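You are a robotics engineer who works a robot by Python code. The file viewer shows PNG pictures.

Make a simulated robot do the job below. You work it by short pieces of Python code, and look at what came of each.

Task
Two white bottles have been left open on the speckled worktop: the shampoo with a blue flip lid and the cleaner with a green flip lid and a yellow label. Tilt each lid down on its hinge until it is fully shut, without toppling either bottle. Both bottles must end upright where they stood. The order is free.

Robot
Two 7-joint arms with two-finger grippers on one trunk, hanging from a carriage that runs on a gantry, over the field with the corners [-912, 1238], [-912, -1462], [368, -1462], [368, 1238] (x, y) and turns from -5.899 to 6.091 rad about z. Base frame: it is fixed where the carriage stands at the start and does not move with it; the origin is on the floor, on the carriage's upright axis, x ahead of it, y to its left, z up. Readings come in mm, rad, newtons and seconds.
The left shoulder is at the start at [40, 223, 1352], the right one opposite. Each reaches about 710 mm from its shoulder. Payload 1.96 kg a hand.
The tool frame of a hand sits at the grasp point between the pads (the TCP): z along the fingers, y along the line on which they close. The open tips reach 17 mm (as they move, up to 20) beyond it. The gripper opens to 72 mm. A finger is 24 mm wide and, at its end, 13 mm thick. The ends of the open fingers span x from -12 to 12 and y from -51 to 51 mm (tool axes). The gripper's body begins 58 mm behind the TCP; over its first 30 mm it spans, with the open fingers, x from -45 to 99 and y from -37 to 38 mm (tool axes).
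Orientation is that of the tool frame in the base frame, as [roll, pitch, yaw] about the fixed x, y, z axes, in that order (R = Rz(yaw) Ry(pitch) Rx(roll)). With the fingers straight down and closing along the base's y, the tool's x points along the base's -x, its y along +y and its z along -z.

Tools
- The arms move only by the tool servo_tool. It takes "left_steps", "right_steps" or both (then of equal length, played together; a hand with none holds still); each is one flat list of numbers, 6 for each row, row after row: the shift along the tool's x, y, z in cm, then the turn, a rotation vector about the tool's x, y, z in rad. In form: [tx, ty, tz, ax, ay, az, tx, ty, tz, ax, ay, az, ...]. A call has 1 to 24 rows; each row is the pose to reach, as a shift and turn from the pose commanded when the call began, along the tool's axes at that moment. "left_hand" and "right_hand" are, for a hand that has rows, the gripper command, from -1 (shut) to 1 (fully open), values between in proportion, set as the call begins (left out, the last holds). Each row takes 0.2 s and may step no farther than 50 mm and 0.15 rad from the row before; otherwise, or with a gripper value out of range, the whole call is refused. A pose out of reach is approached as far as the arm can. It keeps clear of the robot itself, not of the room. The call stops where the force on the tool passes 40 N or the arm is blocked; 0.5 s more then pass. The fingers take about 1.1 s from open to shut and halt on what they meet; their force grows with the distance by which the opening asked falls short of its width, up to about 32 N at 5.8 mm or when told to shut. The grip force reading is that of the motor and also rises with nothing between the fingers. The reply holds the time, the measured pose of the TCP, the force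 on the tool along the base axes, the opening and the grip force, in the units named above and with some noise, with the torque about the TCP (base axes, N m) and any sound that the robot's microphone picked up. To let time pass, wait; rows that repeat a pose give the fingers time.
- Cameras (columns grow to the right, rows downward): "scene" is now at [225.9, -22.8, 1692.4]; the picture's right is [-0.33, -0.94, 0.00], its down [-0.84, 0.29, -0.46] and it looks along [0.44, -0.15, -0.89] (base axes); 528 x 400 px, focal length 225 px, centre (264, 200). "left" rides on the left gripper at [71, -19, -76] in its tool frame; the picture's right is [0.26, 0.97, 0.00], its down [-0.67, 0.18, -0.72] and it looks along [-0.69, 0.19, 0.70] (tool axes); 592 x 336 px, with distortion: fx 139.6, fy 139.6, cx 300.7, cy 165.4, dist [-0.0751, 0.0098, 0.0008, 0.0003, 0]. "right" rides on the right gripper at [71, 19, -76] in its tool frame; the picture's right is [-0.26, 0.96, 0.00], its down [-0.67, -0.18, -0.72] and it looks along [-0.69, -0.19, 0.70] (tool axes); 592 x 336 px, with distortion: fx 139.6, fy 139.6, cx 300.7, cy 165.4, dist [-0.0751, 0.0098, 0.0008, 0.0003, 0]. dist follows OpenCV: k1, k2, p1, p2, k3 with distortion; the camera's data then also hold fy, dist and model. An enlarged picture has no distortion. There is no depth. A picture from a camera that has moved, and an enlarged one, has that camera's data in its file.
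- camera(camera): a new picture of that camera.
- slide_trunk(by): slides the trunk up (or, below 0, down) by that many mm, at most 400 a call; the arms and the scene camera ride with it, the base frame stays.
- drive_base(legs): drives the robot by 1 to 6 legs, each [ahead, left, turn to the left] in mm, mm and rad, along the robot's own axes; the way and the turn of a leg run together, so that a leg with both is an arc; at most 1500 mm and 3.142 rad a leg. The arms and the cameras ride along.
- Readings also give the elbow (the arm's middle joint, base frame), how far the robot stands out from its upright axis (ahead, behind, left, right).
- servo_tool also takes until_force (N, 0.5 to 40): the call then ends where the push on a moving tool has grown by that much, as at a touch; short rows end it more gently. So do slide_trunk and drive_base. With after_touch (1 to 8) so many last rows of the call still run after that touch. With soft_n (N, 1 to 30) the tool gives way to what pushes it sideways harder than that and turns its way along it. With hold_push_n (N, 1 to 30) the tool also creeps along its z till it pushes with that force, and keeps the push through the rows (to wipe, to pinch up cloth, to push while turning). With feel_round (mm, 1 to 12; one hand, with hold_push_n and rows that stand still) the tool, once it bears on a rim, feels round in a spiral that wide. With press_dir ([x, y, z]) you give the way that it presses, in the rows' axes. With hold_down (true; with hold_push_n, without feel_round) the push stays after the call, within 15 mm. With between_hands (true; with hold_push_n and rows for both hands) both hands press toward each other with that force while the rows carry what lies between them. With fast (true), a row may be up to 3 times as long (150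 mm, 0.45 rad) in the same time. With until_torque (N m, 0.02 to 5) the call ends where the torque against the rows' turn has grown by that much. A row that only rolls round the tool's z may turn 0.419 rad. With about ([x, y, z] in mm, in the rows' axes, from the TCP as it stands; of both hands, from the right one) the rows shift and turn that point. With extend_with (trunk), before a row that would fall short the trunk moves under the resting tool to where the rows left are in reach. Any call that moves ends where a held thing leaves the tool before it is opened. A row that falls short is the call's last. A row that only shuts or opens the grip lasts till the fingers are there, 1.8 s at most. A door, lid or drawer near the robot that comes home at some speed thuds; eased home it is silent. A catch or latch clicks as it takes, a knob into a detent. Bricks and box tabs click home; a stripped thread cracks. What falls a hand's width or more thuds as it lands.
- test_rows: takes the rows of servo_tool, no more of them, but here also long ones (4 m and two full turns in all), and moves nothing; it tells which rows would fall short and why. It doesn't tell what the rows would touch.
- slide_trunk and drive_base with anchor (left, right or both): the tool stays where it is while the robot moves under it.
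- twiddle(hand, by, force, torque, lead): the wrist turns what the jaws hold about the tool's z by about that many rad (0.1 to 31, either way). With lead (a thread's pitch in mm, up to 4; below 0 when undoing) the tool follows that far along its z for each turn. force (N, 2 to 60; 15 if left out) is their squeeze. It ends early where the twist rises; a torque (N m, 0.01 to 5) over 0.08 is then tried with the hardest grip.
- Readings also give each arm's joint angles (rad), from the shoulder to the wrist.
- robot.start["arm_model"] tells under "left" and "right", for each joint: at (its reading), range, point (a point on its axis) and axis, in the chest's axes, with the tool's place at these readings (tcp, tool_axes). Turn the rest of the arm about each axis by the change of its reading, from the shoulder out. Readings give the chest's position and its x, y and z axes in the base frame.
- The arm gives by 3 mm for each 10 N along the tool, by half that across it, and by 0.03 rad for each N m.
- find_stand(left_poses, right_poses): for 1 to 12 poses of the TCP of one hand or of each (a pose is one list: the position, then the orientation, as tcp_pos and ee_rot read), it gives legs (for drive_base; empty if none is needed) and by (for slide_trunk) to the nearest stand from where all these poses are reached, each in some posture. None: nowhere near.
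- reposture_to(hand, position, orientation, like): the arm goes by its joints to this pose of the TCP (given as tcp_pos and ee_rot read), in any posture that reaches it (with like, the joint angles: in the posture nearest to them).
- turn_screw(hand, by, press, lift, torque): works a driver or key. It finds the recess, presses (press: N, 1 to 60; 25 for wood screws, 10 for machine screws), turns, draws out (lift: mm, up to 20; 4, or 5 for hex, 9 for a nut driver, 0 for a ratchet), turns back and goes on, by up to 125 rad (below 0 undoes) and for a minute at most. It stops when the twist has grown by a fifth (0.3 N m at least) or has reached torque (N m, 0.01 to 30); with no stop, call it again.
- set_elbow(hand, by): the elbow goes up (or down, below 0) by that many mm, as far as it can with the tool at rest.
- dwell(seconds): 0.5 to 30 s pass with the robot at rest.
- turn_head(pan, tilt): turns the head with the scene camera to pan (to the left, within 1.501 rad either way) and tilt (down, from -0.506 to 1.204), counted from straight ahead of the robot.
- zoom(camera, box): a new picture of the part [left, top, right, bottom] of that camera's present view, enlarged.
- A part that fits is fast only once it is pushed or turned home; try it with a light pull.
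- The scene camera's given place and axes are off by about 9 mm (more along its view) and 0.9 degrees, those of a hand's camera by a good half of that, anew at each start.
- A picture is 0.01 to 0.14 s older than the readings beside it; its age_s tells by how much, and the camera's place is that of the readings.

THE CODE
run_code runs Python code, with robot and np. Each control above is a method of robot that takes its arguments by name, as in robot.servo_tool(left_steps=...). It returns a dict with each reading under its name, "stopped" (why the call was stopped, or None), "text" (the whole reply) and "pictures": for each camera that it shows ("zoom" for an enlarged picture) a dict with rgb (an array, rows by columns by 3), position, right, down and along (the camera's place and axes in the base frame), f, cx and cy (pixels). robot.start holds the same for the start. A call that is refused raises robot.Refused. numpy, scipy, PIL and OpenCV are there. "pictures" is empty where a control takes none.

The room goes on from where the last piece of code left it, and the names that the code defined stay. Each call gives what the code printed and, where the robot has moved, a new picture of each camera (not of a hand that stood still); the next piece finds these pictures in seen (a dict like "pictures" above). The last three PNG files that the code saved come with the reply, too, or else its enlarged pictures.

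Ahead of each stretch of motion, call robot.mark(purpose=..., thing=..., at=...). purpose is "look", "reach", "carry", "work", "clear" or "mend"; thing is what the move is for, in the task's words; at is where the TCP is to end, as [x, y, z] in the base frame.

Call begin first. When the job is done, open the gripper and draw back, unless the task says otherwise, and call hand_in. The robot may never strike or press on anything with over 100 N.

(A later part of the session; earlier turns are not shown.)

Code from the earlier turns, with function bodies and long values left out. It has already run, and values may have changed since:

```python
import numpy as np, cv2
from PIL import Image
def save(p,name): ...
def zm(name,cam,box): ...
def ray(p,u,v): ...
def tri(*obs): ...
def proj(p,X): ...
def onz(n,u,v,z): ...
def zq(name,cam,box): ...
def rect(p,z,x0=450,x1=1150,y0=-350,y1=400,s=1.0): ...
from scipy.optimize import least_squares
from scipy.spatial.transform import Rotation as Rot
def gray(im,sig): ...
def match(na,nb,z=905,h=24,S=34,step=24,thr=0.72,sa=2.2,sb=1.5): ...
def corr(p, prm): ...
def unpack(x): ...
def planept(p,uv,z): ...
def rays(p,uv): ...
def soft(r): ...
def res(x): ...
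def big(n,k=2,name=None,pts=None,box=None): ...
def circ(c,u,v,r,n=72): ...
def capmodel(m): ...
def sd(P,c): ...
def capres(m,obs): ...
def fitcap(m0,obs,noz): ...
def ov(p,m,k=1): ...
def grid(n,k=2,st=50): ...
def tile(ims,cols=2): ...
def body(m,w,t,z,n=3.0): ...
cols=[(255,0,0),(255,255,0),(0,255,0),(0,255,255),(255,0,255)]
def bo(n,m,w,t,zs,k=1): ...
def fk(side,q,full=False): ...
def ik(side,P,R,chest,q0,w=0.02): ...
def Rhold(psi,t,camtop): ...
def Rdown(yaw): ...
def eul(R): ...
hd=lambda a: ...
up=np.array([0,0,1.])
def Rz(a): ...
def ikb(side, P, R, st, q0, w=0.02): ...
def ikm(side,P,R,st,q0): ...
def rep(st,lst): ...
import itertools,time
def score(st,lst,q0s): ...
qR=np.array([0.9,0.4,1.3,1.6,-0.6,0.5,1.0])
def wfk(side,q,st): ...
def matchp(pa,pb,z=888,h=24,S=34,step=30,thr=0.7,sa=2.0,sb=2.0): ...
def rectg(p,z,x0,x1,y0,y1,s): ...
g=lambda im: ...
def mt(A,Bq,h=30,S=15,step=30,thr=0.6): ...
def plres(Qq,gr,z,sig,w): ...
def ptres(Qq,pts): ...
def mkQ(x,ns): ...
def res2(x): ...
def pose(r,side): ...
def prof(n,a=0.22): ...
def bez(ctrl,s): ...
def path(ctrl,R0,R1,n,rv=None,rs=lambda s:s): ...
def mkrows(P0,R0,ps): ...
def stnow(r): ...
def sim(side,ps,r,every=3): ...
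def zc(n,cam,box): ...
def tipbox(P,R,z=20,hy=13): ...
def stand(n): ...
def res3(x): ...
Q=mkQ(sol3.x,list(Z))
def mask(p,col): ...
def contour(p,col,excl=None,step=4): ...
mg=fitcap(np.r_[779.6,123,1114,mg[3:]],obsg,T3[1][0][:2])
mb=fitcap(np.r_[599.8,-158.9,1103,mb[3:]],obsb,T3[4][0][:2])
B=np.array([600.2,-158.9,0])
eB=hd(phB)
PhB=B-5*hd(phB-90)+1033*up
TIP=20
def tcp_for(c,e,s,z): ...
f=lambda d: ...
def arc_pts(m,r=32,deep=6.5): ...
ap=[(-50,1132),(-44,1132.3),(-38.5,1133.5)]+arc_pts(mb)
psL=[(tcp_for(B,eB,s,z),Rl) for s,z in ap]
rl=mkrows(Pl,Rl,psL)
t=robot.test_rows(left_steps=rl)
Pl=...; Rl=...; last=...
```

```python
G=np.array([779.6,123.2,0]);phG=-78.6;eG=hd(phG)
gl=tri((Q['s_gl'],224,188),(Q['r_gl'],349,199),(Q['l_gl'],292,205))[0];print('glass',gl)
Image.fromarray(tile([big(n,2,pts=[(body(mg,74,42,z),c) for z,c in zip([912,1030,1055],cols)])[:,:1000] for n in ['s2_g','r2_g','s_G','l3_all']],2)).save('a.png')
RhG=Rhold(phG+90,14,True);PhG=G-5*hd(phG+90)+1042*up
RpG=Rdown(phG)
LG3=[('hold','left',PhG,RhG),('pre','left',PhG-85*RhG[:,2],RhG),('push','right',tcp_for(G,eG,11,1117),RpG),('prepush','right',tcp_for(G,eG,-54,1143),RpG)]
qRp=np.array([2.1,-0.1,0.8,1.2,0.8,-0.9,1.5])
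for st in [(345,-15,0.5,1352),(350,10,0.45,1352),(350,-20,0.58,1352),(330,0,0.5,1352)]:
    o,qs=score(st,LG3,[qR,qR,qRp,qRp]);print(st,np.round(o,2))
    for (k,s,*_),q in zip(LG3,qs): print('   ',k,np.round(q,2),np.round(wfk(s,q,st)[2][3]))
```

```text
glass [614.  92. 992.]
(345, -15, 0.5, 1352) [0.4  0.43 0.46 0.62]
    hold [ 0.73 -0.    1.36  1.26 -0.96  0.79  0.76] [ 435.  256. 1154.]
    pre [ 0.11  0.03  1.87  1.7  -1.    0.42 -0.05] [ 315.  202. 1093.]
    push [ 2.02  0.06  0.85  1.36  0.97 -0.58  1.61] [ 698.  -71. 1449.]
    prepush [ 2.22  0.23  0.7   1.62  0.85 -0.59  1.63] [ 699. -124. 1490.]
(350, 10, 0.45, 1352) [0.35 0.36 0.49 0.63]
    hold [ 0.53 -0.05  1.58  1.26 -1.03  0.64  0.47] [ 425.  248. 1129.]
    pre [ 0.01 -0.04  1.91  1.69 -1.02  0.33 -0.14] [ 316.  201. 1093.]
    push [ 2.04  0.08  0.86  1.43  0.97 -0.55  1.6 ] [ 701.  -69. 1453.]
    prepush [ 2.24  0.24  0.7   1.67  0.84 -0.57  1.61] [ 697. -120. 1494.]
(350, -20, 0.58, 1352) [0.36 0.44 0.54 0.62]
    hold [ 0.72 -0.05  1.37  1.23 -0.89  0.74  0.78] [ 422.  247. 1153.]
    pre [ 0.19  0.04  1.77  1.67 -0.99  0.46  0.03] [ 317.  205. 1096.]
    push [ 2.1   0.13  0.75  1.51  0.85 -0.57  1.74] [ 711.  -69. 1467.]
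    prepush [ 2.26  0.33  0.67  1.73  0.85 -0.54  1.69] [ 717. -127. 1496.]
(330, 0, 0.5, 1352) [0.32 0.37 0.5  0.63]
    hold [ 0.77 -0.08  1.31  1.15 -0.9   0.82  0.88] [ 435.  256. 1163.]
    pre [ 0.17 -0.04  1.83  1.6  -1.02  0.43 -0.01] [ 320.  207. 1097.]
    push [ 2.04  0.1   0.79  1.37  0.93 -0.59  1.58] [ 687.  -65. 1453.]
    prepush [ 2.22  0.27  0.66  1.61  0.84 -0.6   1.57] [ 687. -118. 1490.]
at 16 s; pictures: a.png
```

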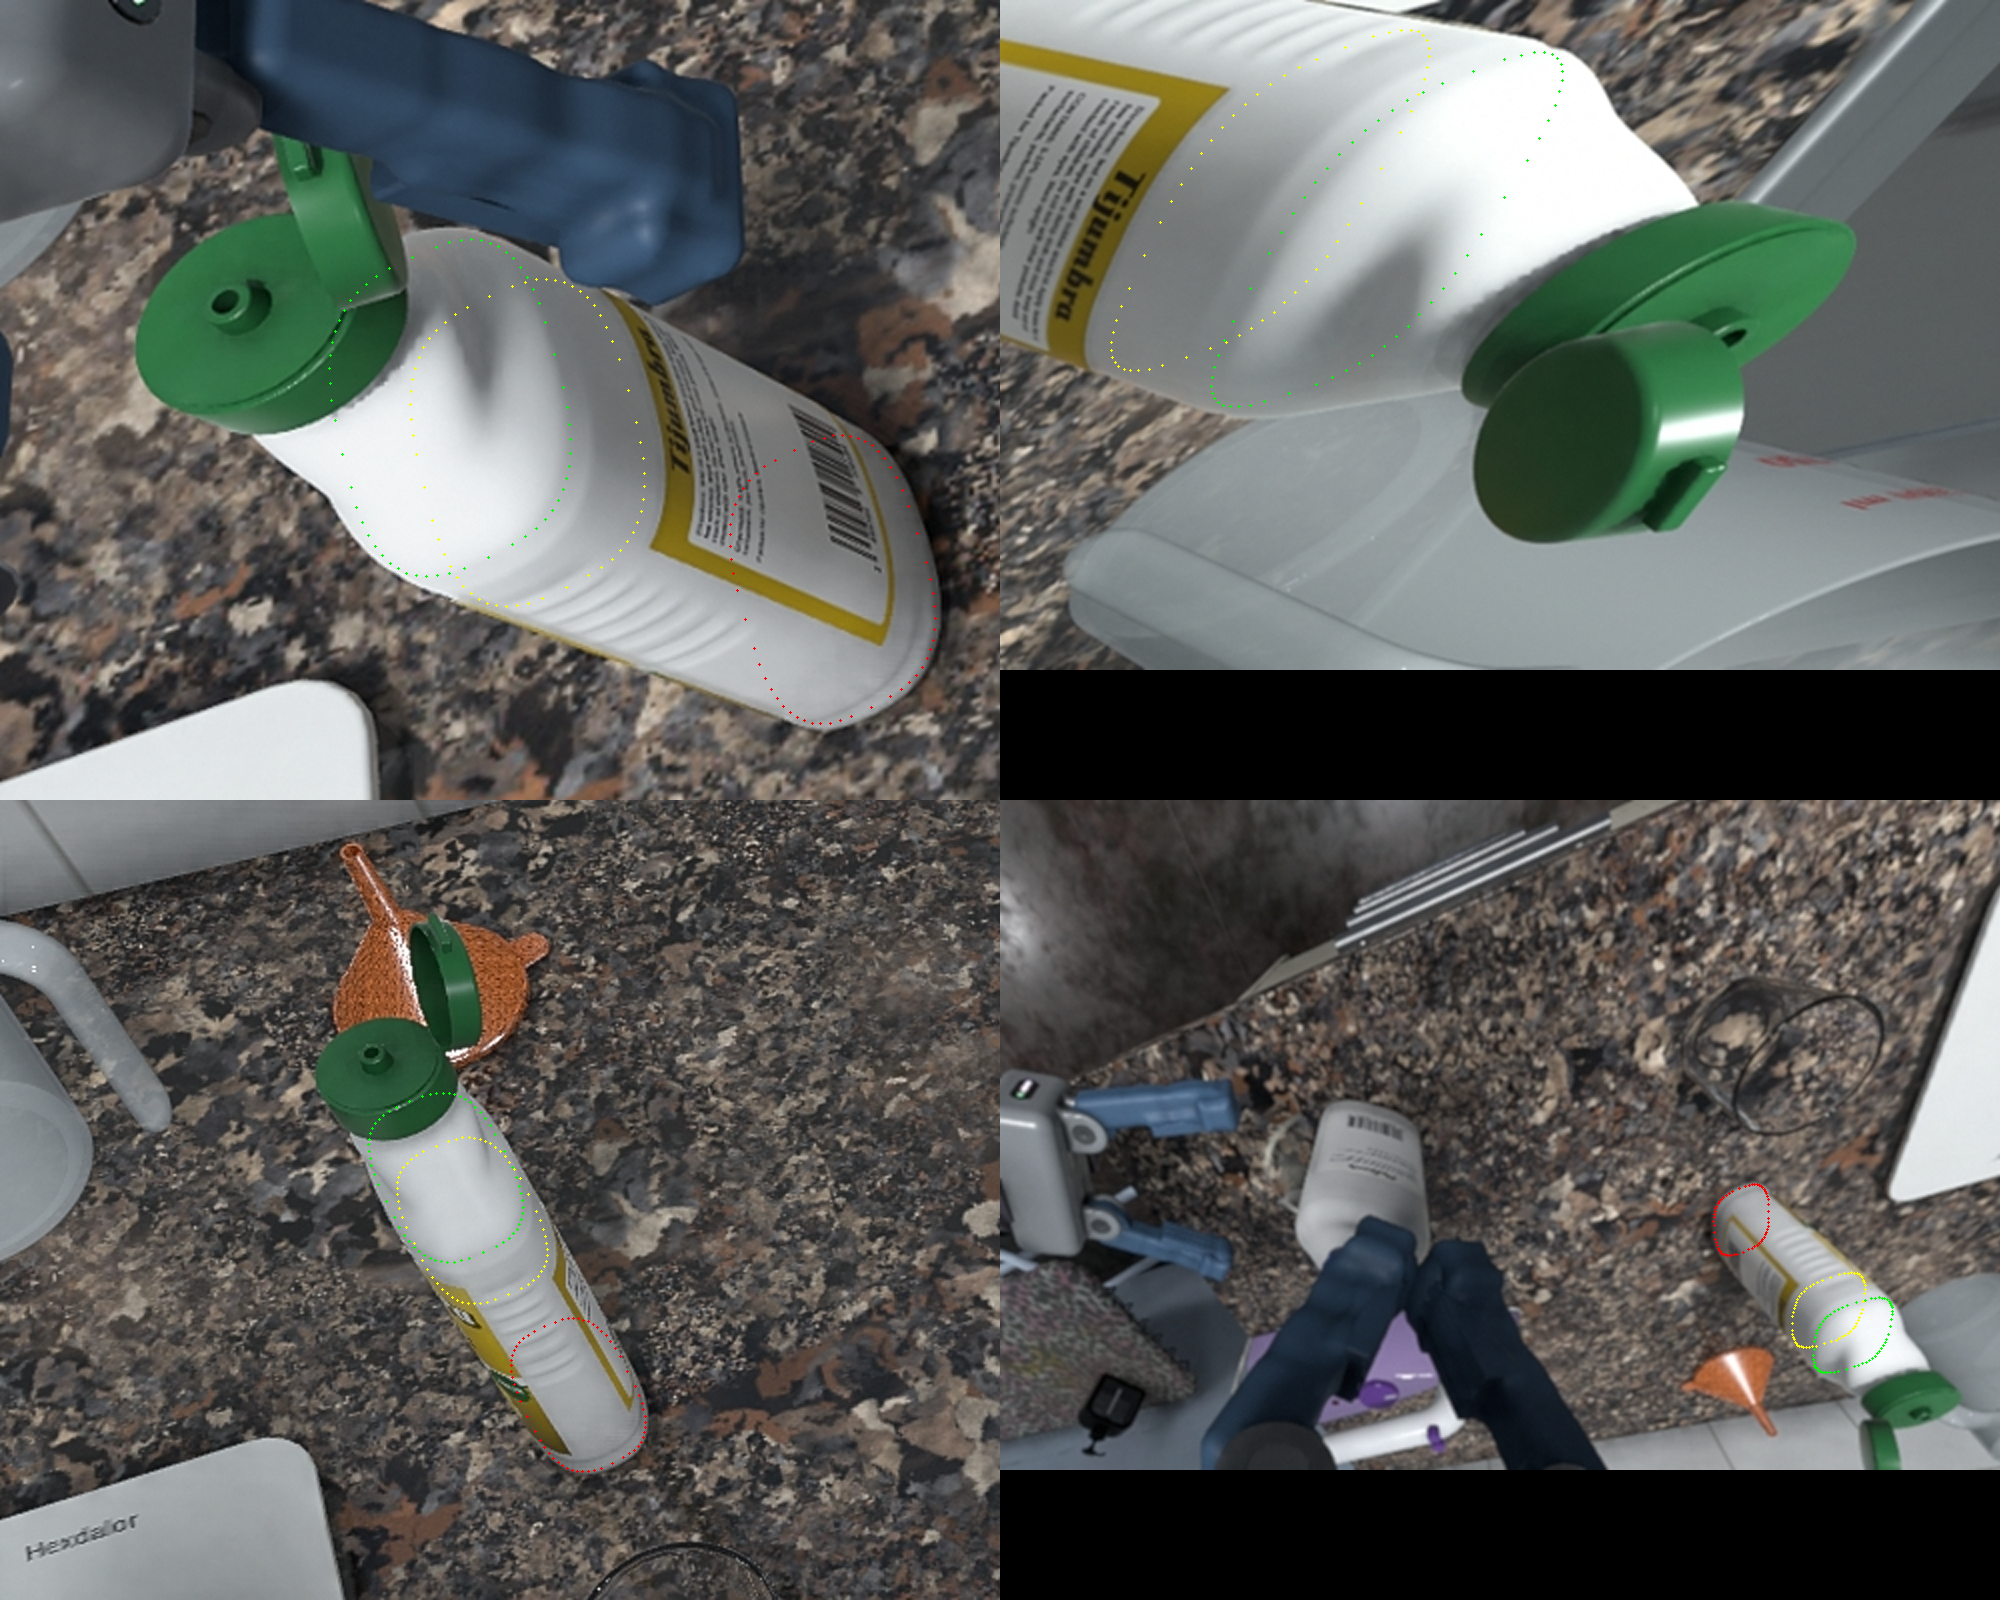

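```python
Pc=psL[-1][0]; Pl,Rl=pose(last,'left')
endL=np.array([595,-125,1265.]);RendL=Rdown(5)
psL1=path([Pc,Pc+[0,0,60],Pc+[0,0,110],endL],Rl,RendL,9,rs=lambda s:max(0,(s-0.12)/0.88))
rl=mkrows(Pc,Rl,psL1)
t=robot.test_rows(left_steps=rl);print(t['text'])
if 'every row' in t['text']:
    robot.mark(purpose='clear',thing='blue flip lid of the shampoo',at=list(map(float,endL)))
    last=robot.servo_tool(left_steps=rl)
    print(last['text'])
    zc('r6_b','right',[170,0,370,112]);Image.fromarray(big('r6_b',2)).save('a.png')
```

```text
max step [23.589  0.113]
every row is in reach
time: 17.9
left_tcp_pos: [596.0, -128.4, 1264.4]
left_ee_rot: [3.138, -0.002, -3.056]
left_force: [0.1, -0.5, -0.5]
left_wrist_torque: [-0.02, 0.0, -0.01]
left_grip_width: 0.0
left_grasp_force: 30.1
left_joint angles: [2.712, -0.01, 0.44, 1.819, 0.283, -0.909, 0.267]
left_elbow: [382.7, -34.4, 1577.9]
right_tcp_pos: [597.9, -163.3, 1034.1]
right_ee_rot: [-3.134, -1.367, 0.961]
right_force: [-0.3, 0.0, 0.2]
right_wrist_torque: [0.02, -0.04, 0.03]
right_grip_width: 42.9
right_grasp_force: 20.7
right_joint angles: [0.93, 0.372, 1.171, 1.581, -0.578, 0.25, 1.002]
right_elbow: [449.2, -532.5, 1193.2]
left joints allow a turn about the tool's z of: [2.443, -3.142]
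trunk travel left (down, up): [-675.0, 165.0]
robot x, y, heading: [211.9, -240.4, 0.005]
stands out: [430.0, 94.0, 280.0, 362.0]
chest position: [211.8, -241.5, 1352.5]
chest axes: [[1.0, 0.0032, 0.0], [-0.0032, 1.0, 0.0], [0.0, 0.0, 1.0]]
head pan, tilt: [-0.335, 1.089]
at 18 s; pictures: scene, left, a.png
```

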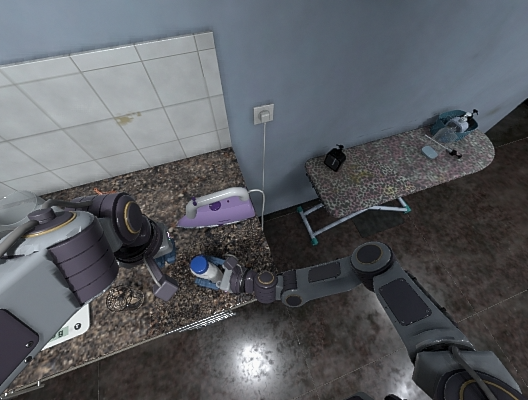

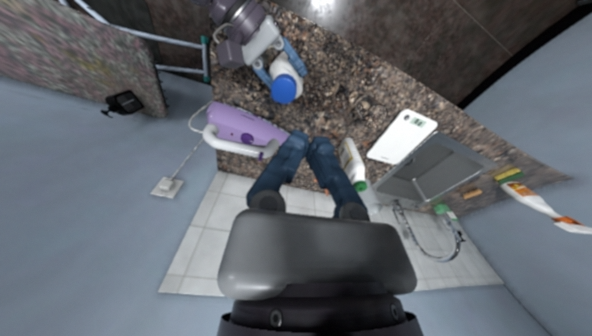

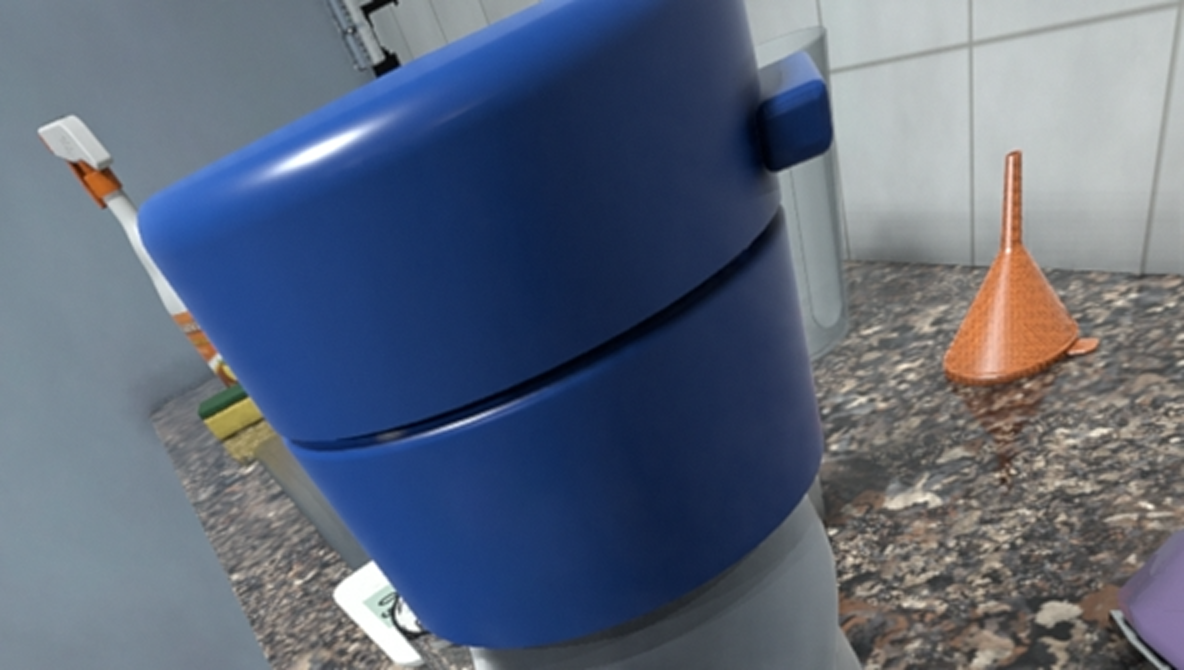

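```python
Pr,Rr=pose(last,'right');Pl,Rl=pose(last,'left')
back=Pr-72*Rr[:,2]
endR=np.array([612,-431,1262.]);RendR=Rdown(phG-np.degrees(0.52))
ps=[(Pr,Rr)]*3
ss=prof(17,0.2)
ctrl=[Pr,Pr-110*Rr[:,2],Pr-150*Rr[:,2]+[0,0,10],np.array([570,-370,1200.]),endR]
rv=Rot.from_matrix(RendR@Rr.T).as_rotvec()
for s in ss:
    u=np.clip((s-0.15)/0.85,0,1); ps.append((bez(ctrl,s),Rot.from_rotvec(rv*u).as_matrix()@Rr))
psR=ps
for P,R in psR[:12]: print(np.round(Rr.T@(P-Pr)),round(np.degrees(Rot.from_matrix(R@Rr.T).magnitude())))
endL=np.array([590,-115,1264.]);RendL=Rdown(35)
psL2=path([Pl,endL],Rl,RendL,20)
rr=mkrows(Pr,Rr,psR);rl=mkrows(Pl,Rl,psL2)
sim('right',psR,last,4)
t=robot.test_rows(left_steps=rl,right_steps=rr);print(t['text'])
```

```text
[0. 0. 0.] 0
[0. 0. 0.] 0
[0. 0. 0.] 0
[ 0.  0. -5.] 0
[  0.   0. -18.] 0
[  1.   0. -39.] 0
[  3.   2. -64.] 2
[  8.   5. -88.] 9
[  15.   10. -108.] 16
[  26.   17. -128.] 23
[  39.   28. -146.] 29
[  54.   40. -163.] 36
max step [33.379  0.12 ]
max step [0.942 0.034]
3 [ 595. -167. 1035.] [ 0.93  0.38  1.17  1.59 -0.58  0.25  1.  ] 0.0 0.78 [ 448. -537. 1194.]
7 [ 554. -235. 1060.] [ 1.1   0.68  1.05  2.02 -0.49  0.39  0.96] 0.0 0.5 [ 440. -609. 1241.]
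11 [ 547. -309. 1120.] [ 2.29  0.09  0.12  2.32 -0.53  0.37  1.91] 0.0 0.2 [ 465. -483. 1504.]
15 [ 583. -387. 1212.] [ 2.29  0.69  1.01  2.06  0.97 -0.37  1.77] 0.0 0.45 [ 425. -611. 1484.]
19 [ 612. -431. 1262.] [ 2.53  0.37  0.69  1.75  0.99 -0.78  1.54] 0.0 0.44 [ 415. -540. 1544.]
every row is in reach
at 18 s; pictures: scene
```

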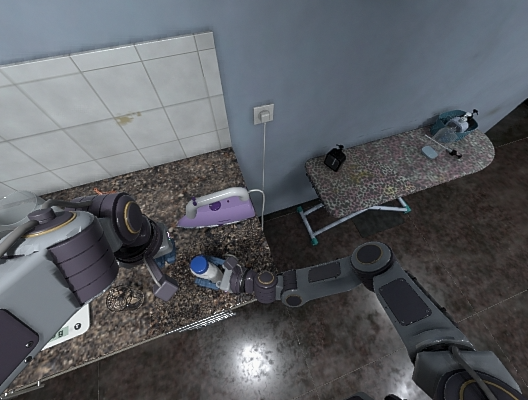

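```python
robot.mark(purpose='clear',thing='shampoo bottle',at=list(map(float,endR)))
last=robot.servo_tool(left_steps=rl,right_steps=rr,left_hand=1,right_hand=1)
print(last['text'])
zc('s7_b','scene',[165,240,265,310])
Image.fromarray(big('s7_b',2,pts=[(body(mb,73,42,912),(255,0,0)),(capmodel(np.r_[mb[:6],0,mb[7:]])['l1'],(255,255,0))])).save('a.png')
```

```text
time: 22.4
left_tcp_pos: [589.7, -111.5, 1266.0]
left_ee_rot: [-3.139, -0.001, -2.527]
left_force: [0.6, 1.2, -0.1]
left_wrist_torque: [0.02, 0.01, 0.03]
left_grip_width: 71.4
left_grasp_force: 0.0
left_joint angles: [2.71, 0.08, 0.489, 1.862, 0.415, -0.88, 0.707]
left_elbow: [383.2, -7.4, 1581.0]
right_tcp_pos: [610.4, -430.4, 1262.5]
right_ee_rot: [-3.14, -0.002, 1.251]
right_force: [-0.1, -0.4, -0.4]
right_wrist_torque: [0.05, 0.02, -0.02]
right_grip_width: 72.0
right_grasp_force: 0.0
right_joint angles: [2.405, 0.454, 0.906, 1.709, 1.239, -0.691, 1.443]
right_elbow: [427.5, -555.7, 1520.9]
left joints allow a turn about the tool's z of: [3.316, -2.618]
right joints allow a turn about the tool's z of: [1.571, -5.236]
trunk travel left (down, up): [-675.0, 165.0]
robot x, y, heading: [211.9, -240.4, 0.005]
stands out: [464.0, 94.0, 291.0, 389.0]
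chest position: [212.4, -240.1, 1352.7]
chest axes: [[1.0, 0.0032, 0.0], [-0.0032, 1.0, 0.0], [0.0, 0.0, 1.0]]
head pan, tilt: [-0.335, 1.089]
at 22 s; pictures: scene, right, left, a.png
```

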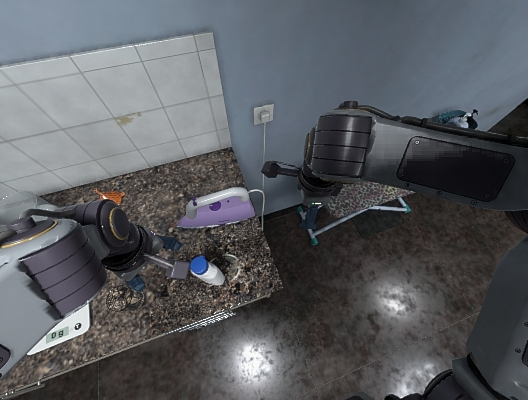

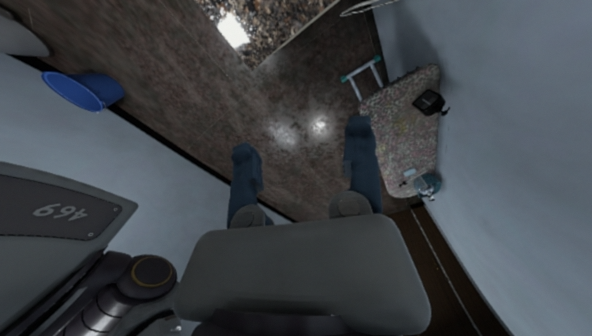

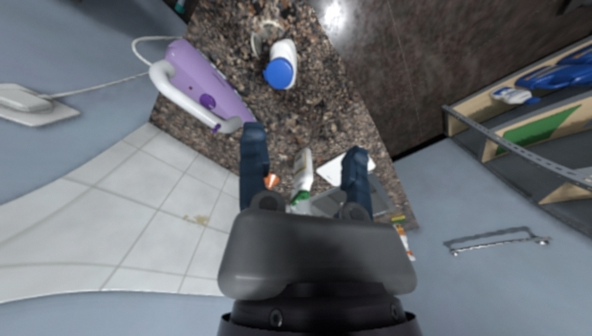

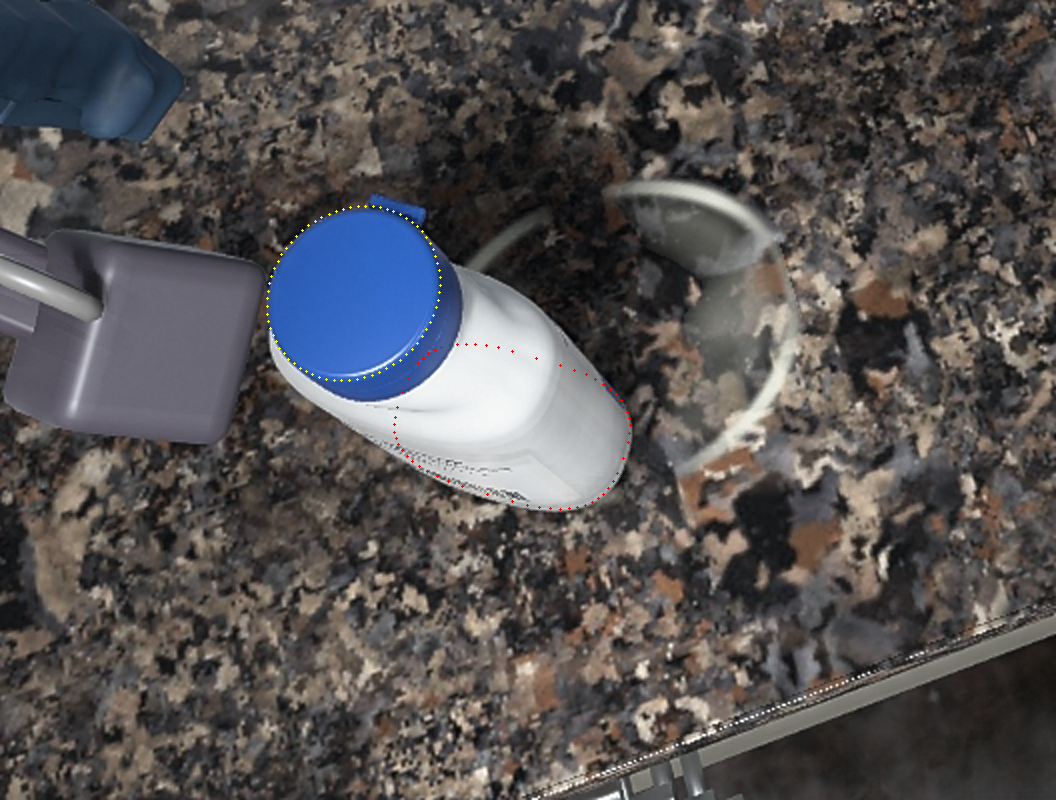

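```python
x,y,h=last['robot x, y, heading'];th=0.52-h
v=Rz(-(h+th/2))@np.array([345-x,-20-y,0])/(np.sin(th/2)/(th/2));print(v,th)
robot.mark(purpose='reach',thing='cleaner bottle',at=list(map(float,PhG)))
last=robot.drive_base(legs=[[float(v[0]),float(v[1]),float(th)]])
print(last['text'])
```

```text
[187.802 180.297   0.   ] 0.515
time: 24.5
left_tcp_pos: [614.0, 274.3, 1264.1]
left_ee_rot: [-3.14, -0.002, -2.006]
left_force: [0.4, 0.7, -1.0]
left_wrist_torque: [0.0, 0.0, -0.01]
left_grip_width: 71.4
left_grasp_force: 0.1
left_joint angles: [2.71, 0.08, 0.489, 1.864, 0.415, -0.878, 0.709]
left_elbow: [385.1, 261.9, 1581.5]
right_tcp_pos: [791.7, 10.6, 1262.6]
right_ee_rot: [3.14, 0.0, 1.768]
right_force: [0.0, 0.5, -0.4]
right_wrist_torque: [0.0, 0.0, 0.0]
right_grip_width: 72.0
right_grasp_force: 0.0
right_joint angles: [2.405, 0.452, 0.906, 1.707, 1.241, -0.691, 1.443]
right_elbow: [697.6, -191.0, 1521.4]
trunk travel left (down, up): [-676.0, 164.0]
robot x, y, heading: [352.5, -24.3, 0.527]
stands out: [464.0, 94.0, 291.0, 389.0]
chest position: [351.6, -23.9, 1351.8]
chest axes: [[0.8671, 0.4982, 0.0], [-0.4982, 0.8671, 0.0], [0.0, 0.0, 1.0]]
head pan, tilt: [-0.335, 1.089]
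at 24 s; pictures: scene, right, left
```

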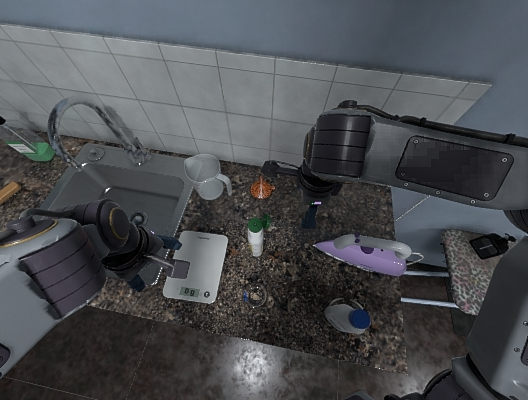

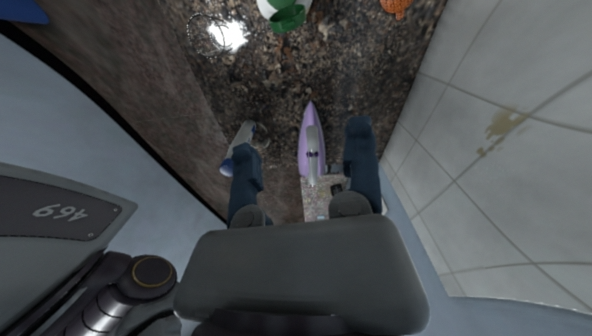

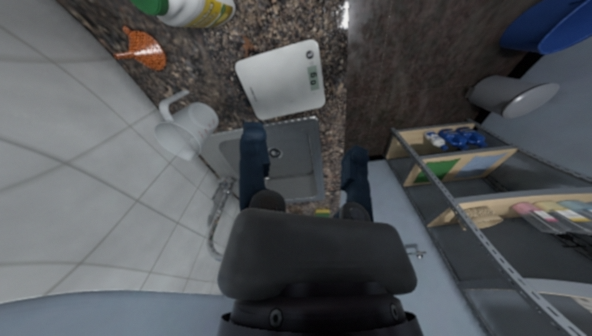

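```python
zc('s8_g','scene',[220,205,300,265]);zc('r8_g','right',[245,0,330,45])
Image.fromarray(tile([big('s8_g',2,pts=[(body(mg,75,44,912),(255,0,0))]+[(capmodel(mg)[k],(255,255,0)) for k in ('top','l1')]),ov('r8_g',mg,2)],1)).save('a.png')
def boxpts(x0,x1,y0,y1,z0,z1,st=8):
    return np.array(list(itertools.product(np.linspace(x0,x1,max(2,int((x1-x0)/st))),np.linspace(y0,y1,max(2,int((y1-y0)/st))),np.linspace(z0,z1,max(2,int((z1-z0)/st))))))
HAND=np.vstack([boxpts(-12,12,36,51,-58,20),boxpts(-12,12,-51,-36,-58,20),boxpts(-45,99,-38,38,-105,-58),boxpts(-50,50,-50,50,-220,-105,12)])
def clear(ps):
    out=[]
    for P,R in ps:
        X=HAND@R.T+P
        dg=np.hypot(np.maximum(0,np.linalg.norm(X[:,:2]-gl[:2],axis=1)-37),np.maximum(0,X[:,2]-gl[2])).min()
        L=(X-G)@np.c_[eG,np.cross(up,eG),up]
        db=np.linalg.norm(np.maximum(0,np.c_[np.abs(L[:,0])-22,np.abs(L[:,1])-38,L[:,2]-1070]),axis=1).min()
        dc=np.linalg.norm(np.maximum(0,np.c_[np.abs(L[:,0]-12)-32,np.abs(L[:,1])-20,np.abs(L[:,2]-1115)-45]),axis=1).min()
        out.append((dg,db,dc))
    return np.round(out)
Pr,Rr=pose(last,'right');Pl,Rl=pose(last,'left')
preL=PhG-80*RhG[:,2]
psL=path([Pl,Pl+[0,-40,-90],preL-50*RhG[:,2]+[0,25,45],preL],Rl,RhG,22)
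hov=tcp_for(G,eG,-58,1190)
psR=path([Pr,hov+[0,-10,30],hov],Rr,RpG,22)
rr=mkrows(Pr,Rr,psR);rl=mkrows(Pl,Rl,psL)
print(clear(psL).T, clear([(PhG,RhG)]))
from scipy.spatial import cKDTree
print([round(cKDTree(HAND@a[1].T+a[0]).query(HAND@b[1].T+b[0])[0].min()) for a,b in zip(psL,psR)])
sim('left',psL,last,4)
print(robot.test_rows(left_steps=rl,right_steps=rr)['text'])
```

```text
max step [4.446 0.   ]
max step [17.762  0.141]
[[277. 274. 268. 259. 239. 217. 195. 175. 156. 136. 120. 106.  97.  88.  81.  77.  68.  57.  49.  44.  41.  40.]
 [218. 214. 208. 199. 188. 176. 165. 153. 141. 128. 116. 103.  91.  79.  67.  55.  45.  37.  31.  28.  27.  26.]
 [166. 162. 157. 149. 139. 129. 119. 110. 101.  93.  86.  80.  75.  69.  63.  58.  54.  50.  47.  45.  41.  40.]] [[30. 14. 12.]]
[144, 141, 136, 129, 120, 112, 104, 98, 93, 89, 86, 85, 86, 88, 92, 94, 86, 79, 75, 72, 70, 70]
3 [ 615.  261. 1239.] [ 2.42  0.44  0.93  1.93  0.91 -0.61  0.72] 0.0 0.55 [ 382.  355. 1525.]
7 [ 625.  218. 1186.] [ 1.88  0.73  1.39  2.17  0.98 -0.04  1.13] 0.0 0.34 [ 375.  424. 1412.]
11 [ 644.  169. 1139.] [1.04 0.7  1.95 2.28 0.98 0.68 1.24] 0.0 0.23 [ 368.  413. 1251.]
15 [ 670.  128. 1097.] [ 0.58  0.49  1.62  2.13 -0.63  0.93  0.19] 0.0 0.38 [ 343.  342. 1150.]
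19 [ 695.  108. 1065.] [ 0.17  0.11  1.83  1.77 -0.97  0.49 -0.03] 0.0 0.5 [ 319.  216. 1095.]
21 [ 699.  107. 1061.] [ 0.14  0.06  1.85  1.71 -0.98  0.44 -0.01] 0.0 0.46 [ 319.  202. 1094.]
every row is in reach
at 24 s; pictures: scene, a.png
```

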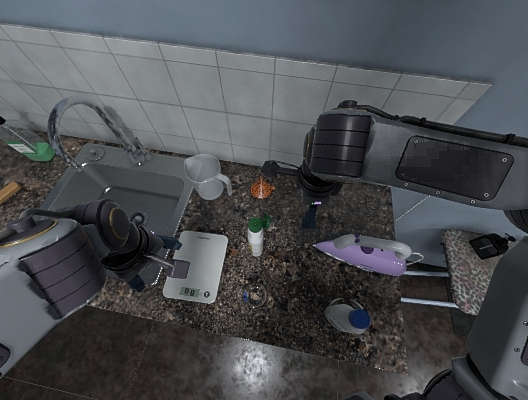

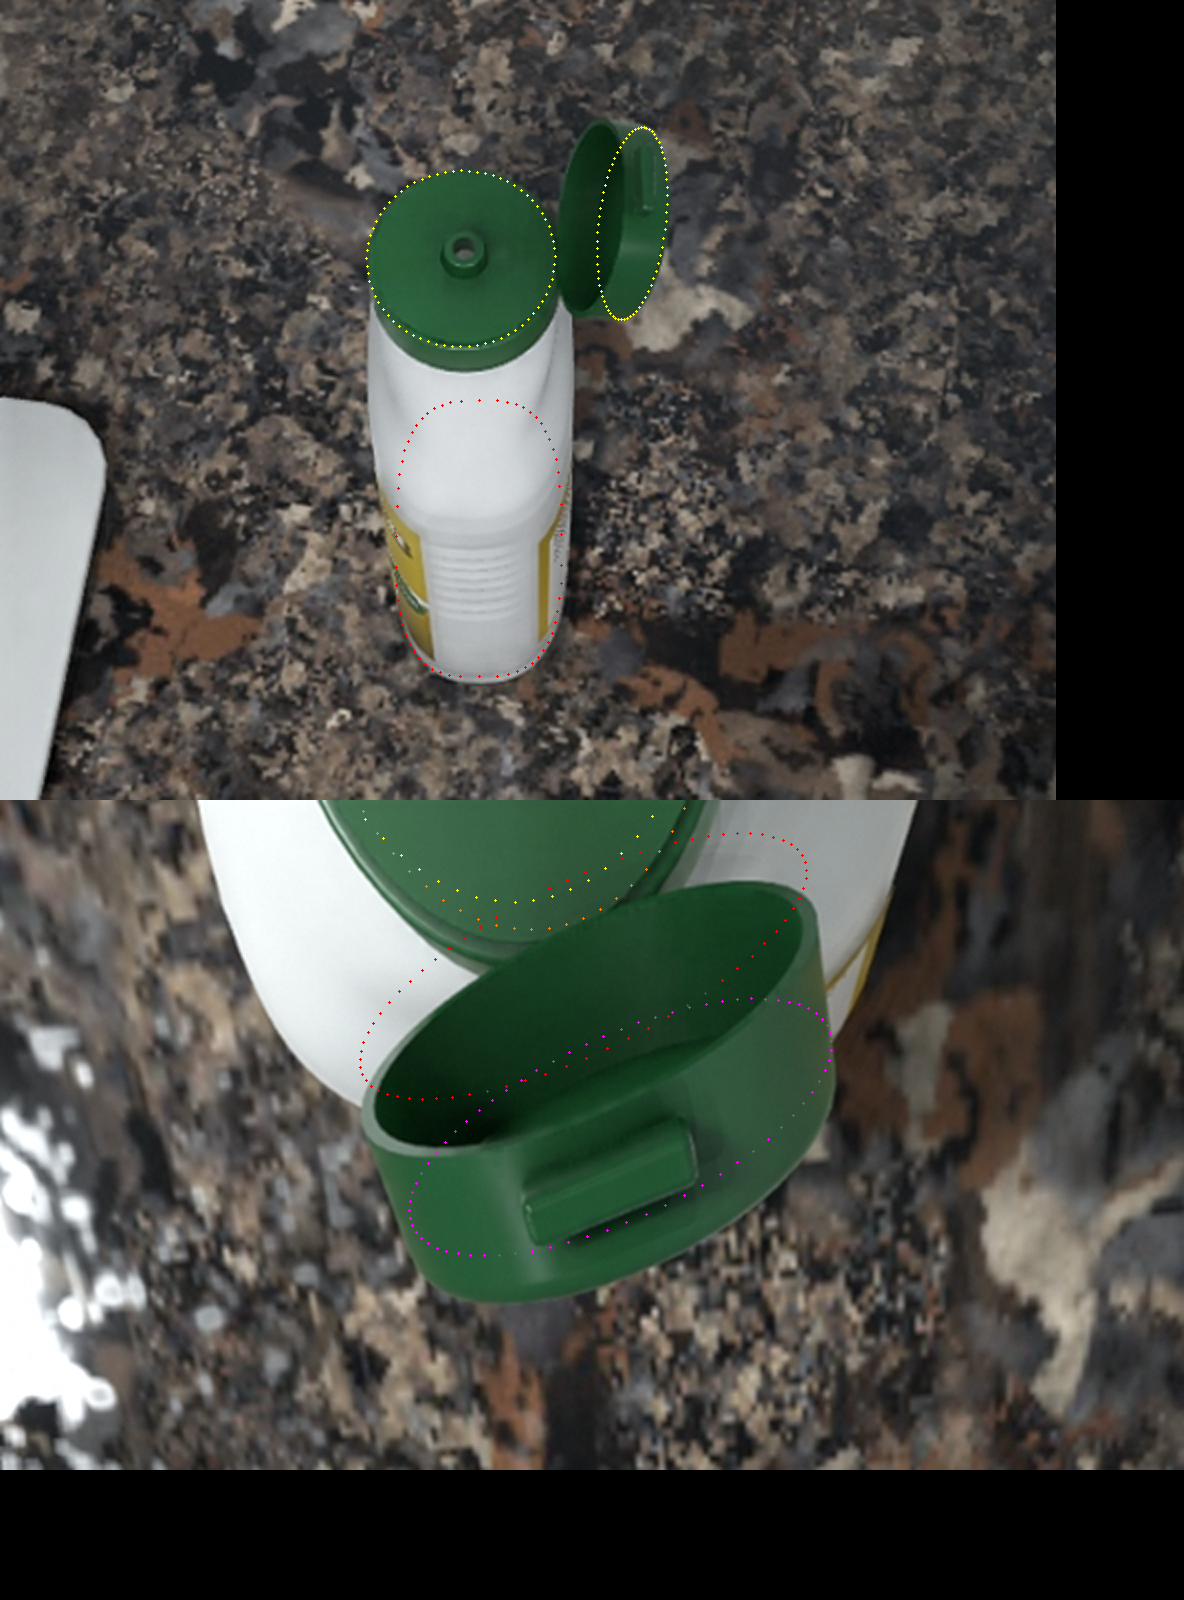

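```python
robot.mark(purpose='reach',thing='cleaner bottle and its green flip lid',at=list(map(float,PhG)))
last=robot.servo_tool(left_steps=rl,right_steps=rr,left_hand=1,right_hand=-1)
print(last['text']); print(preL,eul(RhG),hov,eul(RpG))
zc('l9_g','left',[260,0,410,85]);zc('s9_g','scene',[210,205,310,325]);zc('l9_G','left',[220,20,420,210])
Image.fromarray(tile([ov('l9_g',mg,2),big('l9_G',2,pts=[(body(mg,75,44,z),c) for z,c in zip([912,1042,1060],cols)])],1)).save('a.png')
```

```text
time: 29.8
left_tcp_pos: [698.8, 107.3, 1061.0]
left_ee_rot: [3.139, -1.327, 0.197]
left_force: [0.6, -0.2, 0.0]
left_wrist_torque: [0.0, 0.0, 0.0]
left_grip_width: 71.4
left_grasp_force: 0.0
left_joint angles: [1.41, -0.311, 0.377, 1.67, -1.162, 1.599, 1.553]
left_elbow: [527.4, 232.9, 1286.6]
right_tcp_pos: [793.5, 56.5, 1210.5]
right_ee_rot: [3.142, 0.0, 1.77]
right_force: [0.1, -0.1, 0.0]
right_wrist_torque: [0.0, 0.02, -0.03]
right_grip_width: 0.1
right_grasp_force: 30.4
right_joint angles: [2.258, 0.309, 0.867, 1.616, 1.082, -0.628, 1.553]
right_elbow: [706.9, -142.7, 1500.7]
left joints allow a turn about the tool's z of: [6.283, -1.745]
right joints allow a turn about the tool's z of: [1.571, -5.236]
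trunk travel left (down, up): [-676.0, 164.0]
robot x, y, heading: [352.7, -23.8, 0.527]
stands out: [488.0, 94.0, 287.0, 352.0]
chest position: [351.8, -23.4, 1351.9]
chest axes: [[0.8669, 0.4985, 0.0], [-0.4985, 0.8669, 0.0], [0.0, 0.0, 1.0]]
head pan, tilt: [-0.335, 1.089]
[ 698.6064  106.8688 1061.3538] [ 3.1416 -1.3265  0.199 ] [ 793.436   54.581 1210.   ] [3.1416 0.     1.7698]
at 30 s; pictures: scene, right, left, a.png
```

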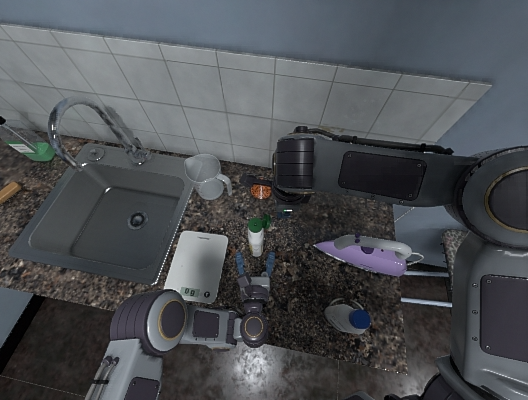

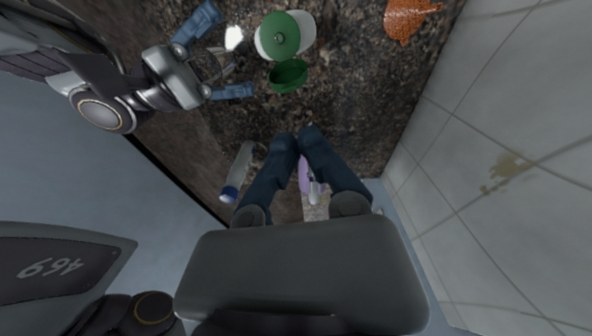

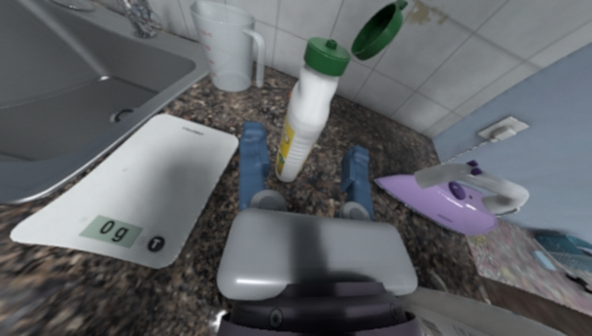

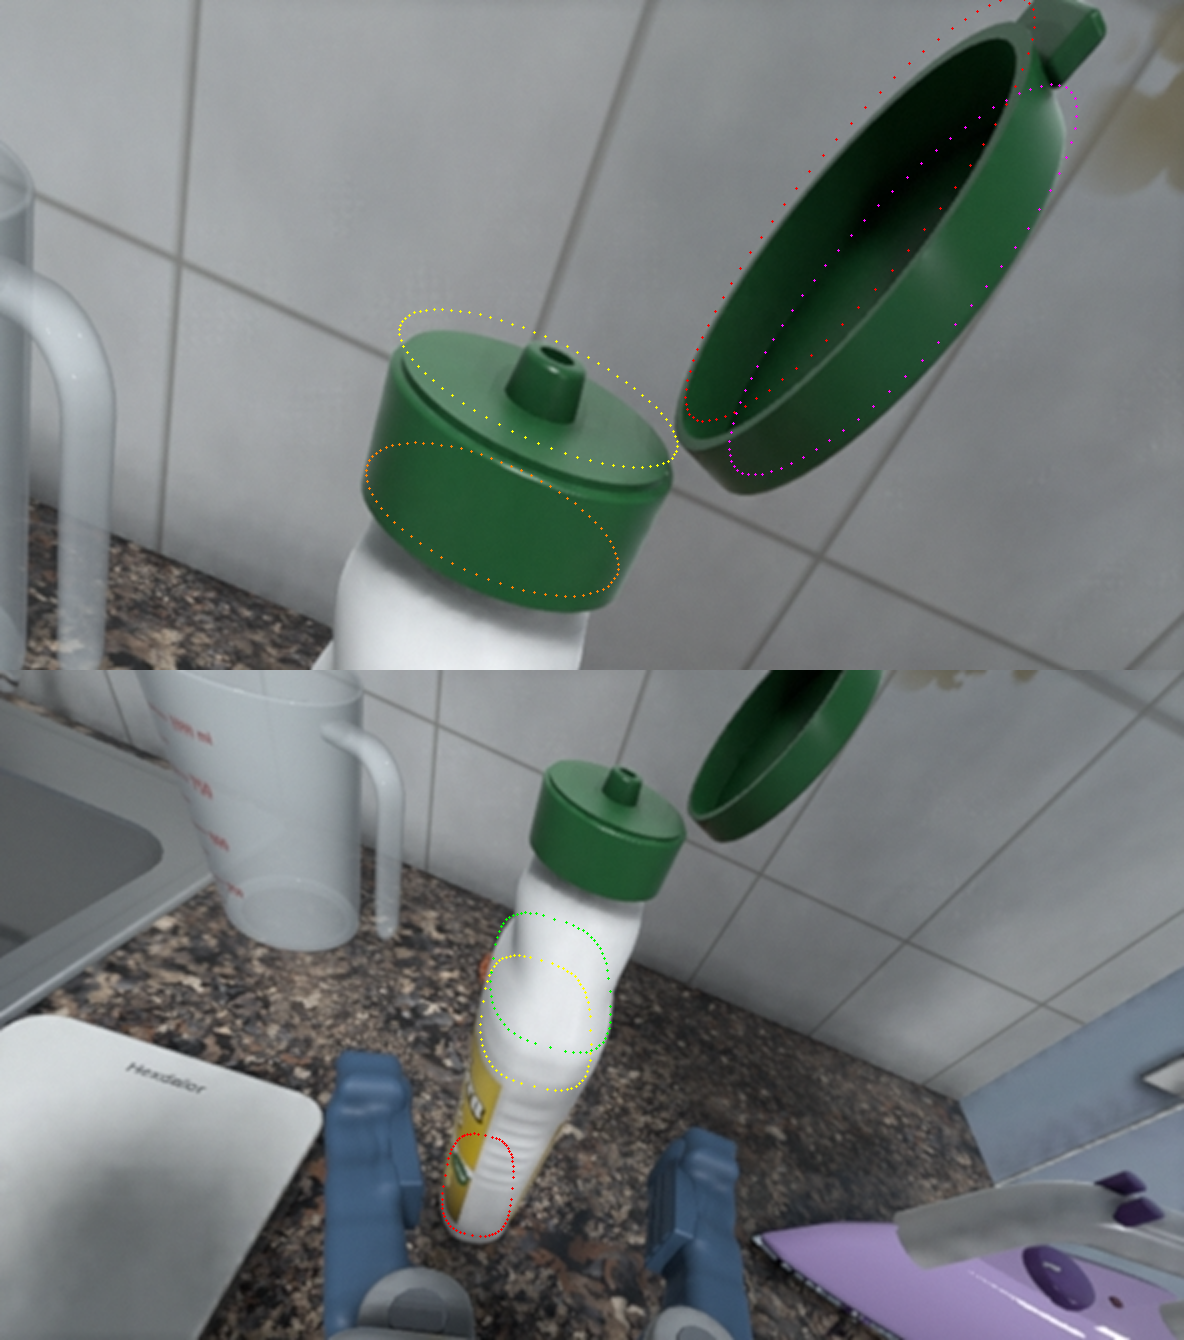

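```python
zc('r9_g','right',[230,0,350,160])
Pr,Rr=pose(last,'right');Pl,Rl=pose(last,'left')
Image.fromarray(tile([big('r9_g',3,pts=[(capmodel(mg)['top'],(255,255,0)),(capmodel(mg)['l1'],(255,0,255)),(tipbox(Pr,Rr),(255,0,0))])[:,400:1400],big('s9_g',2,pts=[(capmodel(mg)['top'],(255,255,0)),(tipbox(Pr,Rr),(255,0,0))])],2)).save('a.png')
for n,ex in [('l9_g',lambda u,v:(v<50)),('r9_g',None)]:
    ob=[(Q[n],contour(Q[n],'g',ex,3))]
    d=least_squares(lambda d:np.r_[capres(mg+np.r_[d,np.zeros(7)],ob),d/1.0],np.zeros(3)).x;print(n,d,'along hinge dir',d@eG)
stR=tcp_for(G,eG,-54,1142)
psL=path([Pl,PhG-50*RhG[:,2],PhG-25*RhG[:,2],PhG],Rl,RhG,8)
psR=path([Pr,stR+[0,0,25]+4*eG,stR],Rr,RpG,8)
rr=mkrows(Pr,Rr,psR);rl=mkrows(Pl,Rl,psL)
print([round(cKDTree(HAND@a[1].T+a[0]).query(HAND@b[1].T+b[0])[0].min()) for a,b in zip(psL,psR)])
print(robot.test_rows(left_steps=rl,right_steps=rr)['text'])
```

```text
l9_g [-0.1979 -0.5306 -1.9973] along hinge dir 0.4810119273113144
r9_g [-0.8304 -1.8333  1.6587] along hinge dir 1.6329788479630074
max step [7.928 0.   ]
max step [13.248  0.001]
[66, 55, 42, 30, 21, 18, 16, 16]
every row is in reach
at 30 s; pictures: scene
```

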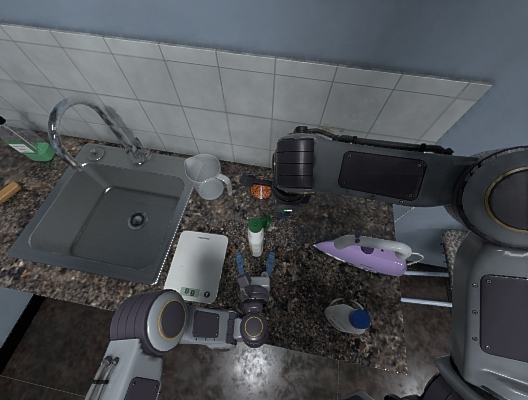

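```python
robot.mark(purpose='reach',thing='cleaner bottle',at=list(map(float,PhG)))
last=robot.servo_tool(left_steps=rl,right_steps=rr)
print(last['text']);print(PhG,stR)
Pr,Rr=pose(last,'right');Pl,Rl=pose(last,'left')
zc('l10_g','left',[250,0,470,125]);zc('r10_g','right',[230,0,370,170])
ob=[(Q['l10_g'],contour(Q['l10_g'],'g',None,4))]
d=least_squares(lambda d:np.r_[capres(mg+np.r_[d,np.zeros(7)],ob),d/1.0],np.zeros(3)).x;print(d,'bottle in tool',Rl.T@(G+[d[0],d[1],0]+1042*up-Pl))
Image.fromarray(tile([ov('l10_g',mg,2),big('r10_g',2,pts=[(capmodel(mg)['top'],(255,255,0)),(capmodel(mg)['l1'],(255,0,255)),(tipbox(Pr,Rr),(255,0,0))])],1)).save('a.png')
```

```text
time: 32.5
left_tcp_pos: [774.9, 122.6, 1042.4]
left_ee_rot: [-3.139, -1.327, 0.197]
left_force: [0.1, -0.7, 0.2]
left_wrist_torque: [-0.02, -0.01, 0.01]
left_grip_width: 71.4
left_grasp_force: 0.0
left_joint angles: [1.157, -0.075, 0.819, 1.344, -0.759, 1.168, 1.485]
left_elbow: [497.5, 271.9, 1231.8]
right_tcp_pos: [792.1, 57.0, 1160.9]
right_ee_rot: [3.142, 0.0, 1.77]
right_force: [0.2, 0.5, -0.9]
right_wrist_torque: [0.01, -0.01, -0.03]
right_grip_width: 0.1
right_grasp_force: 30.4
right_joint angles: [2.145, 0.311, 0.846, 1.634, 1.011, -0.51, 1.592]
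right_elbow: [719.4, -133.4, 1474.9]
left joints allow a turn about the tool's z of: [5.934, -2.967]
right joints allow a turn about the tool's z of: [1.571, -5.236]
trunk travel left (down, up): [-676.0, 164.0]
robot x, y, heading: [352.7, -23.8, 0.527]
stands out: [488.0, 94.0, 282.0, 353.0]
chest position: [351.8, -23.4, 1351.9]
chest axes: [[0.8669, 0.4985, 0.0], [-0.4985, 0.8669, 0.0], [0.0, 0.0, 1.0]]
head pan, tilt: [-0.335, 1.089]
[ 774.6986  122.2117 1042.    ] [ 792.6454   58.5021 1162.    ]
[-0.6079 -0.2042 -0.3395] bottle in tool [0.5992 0.4234 4.0649]
at 32 s; pictures: scene, right, left, a.png
```

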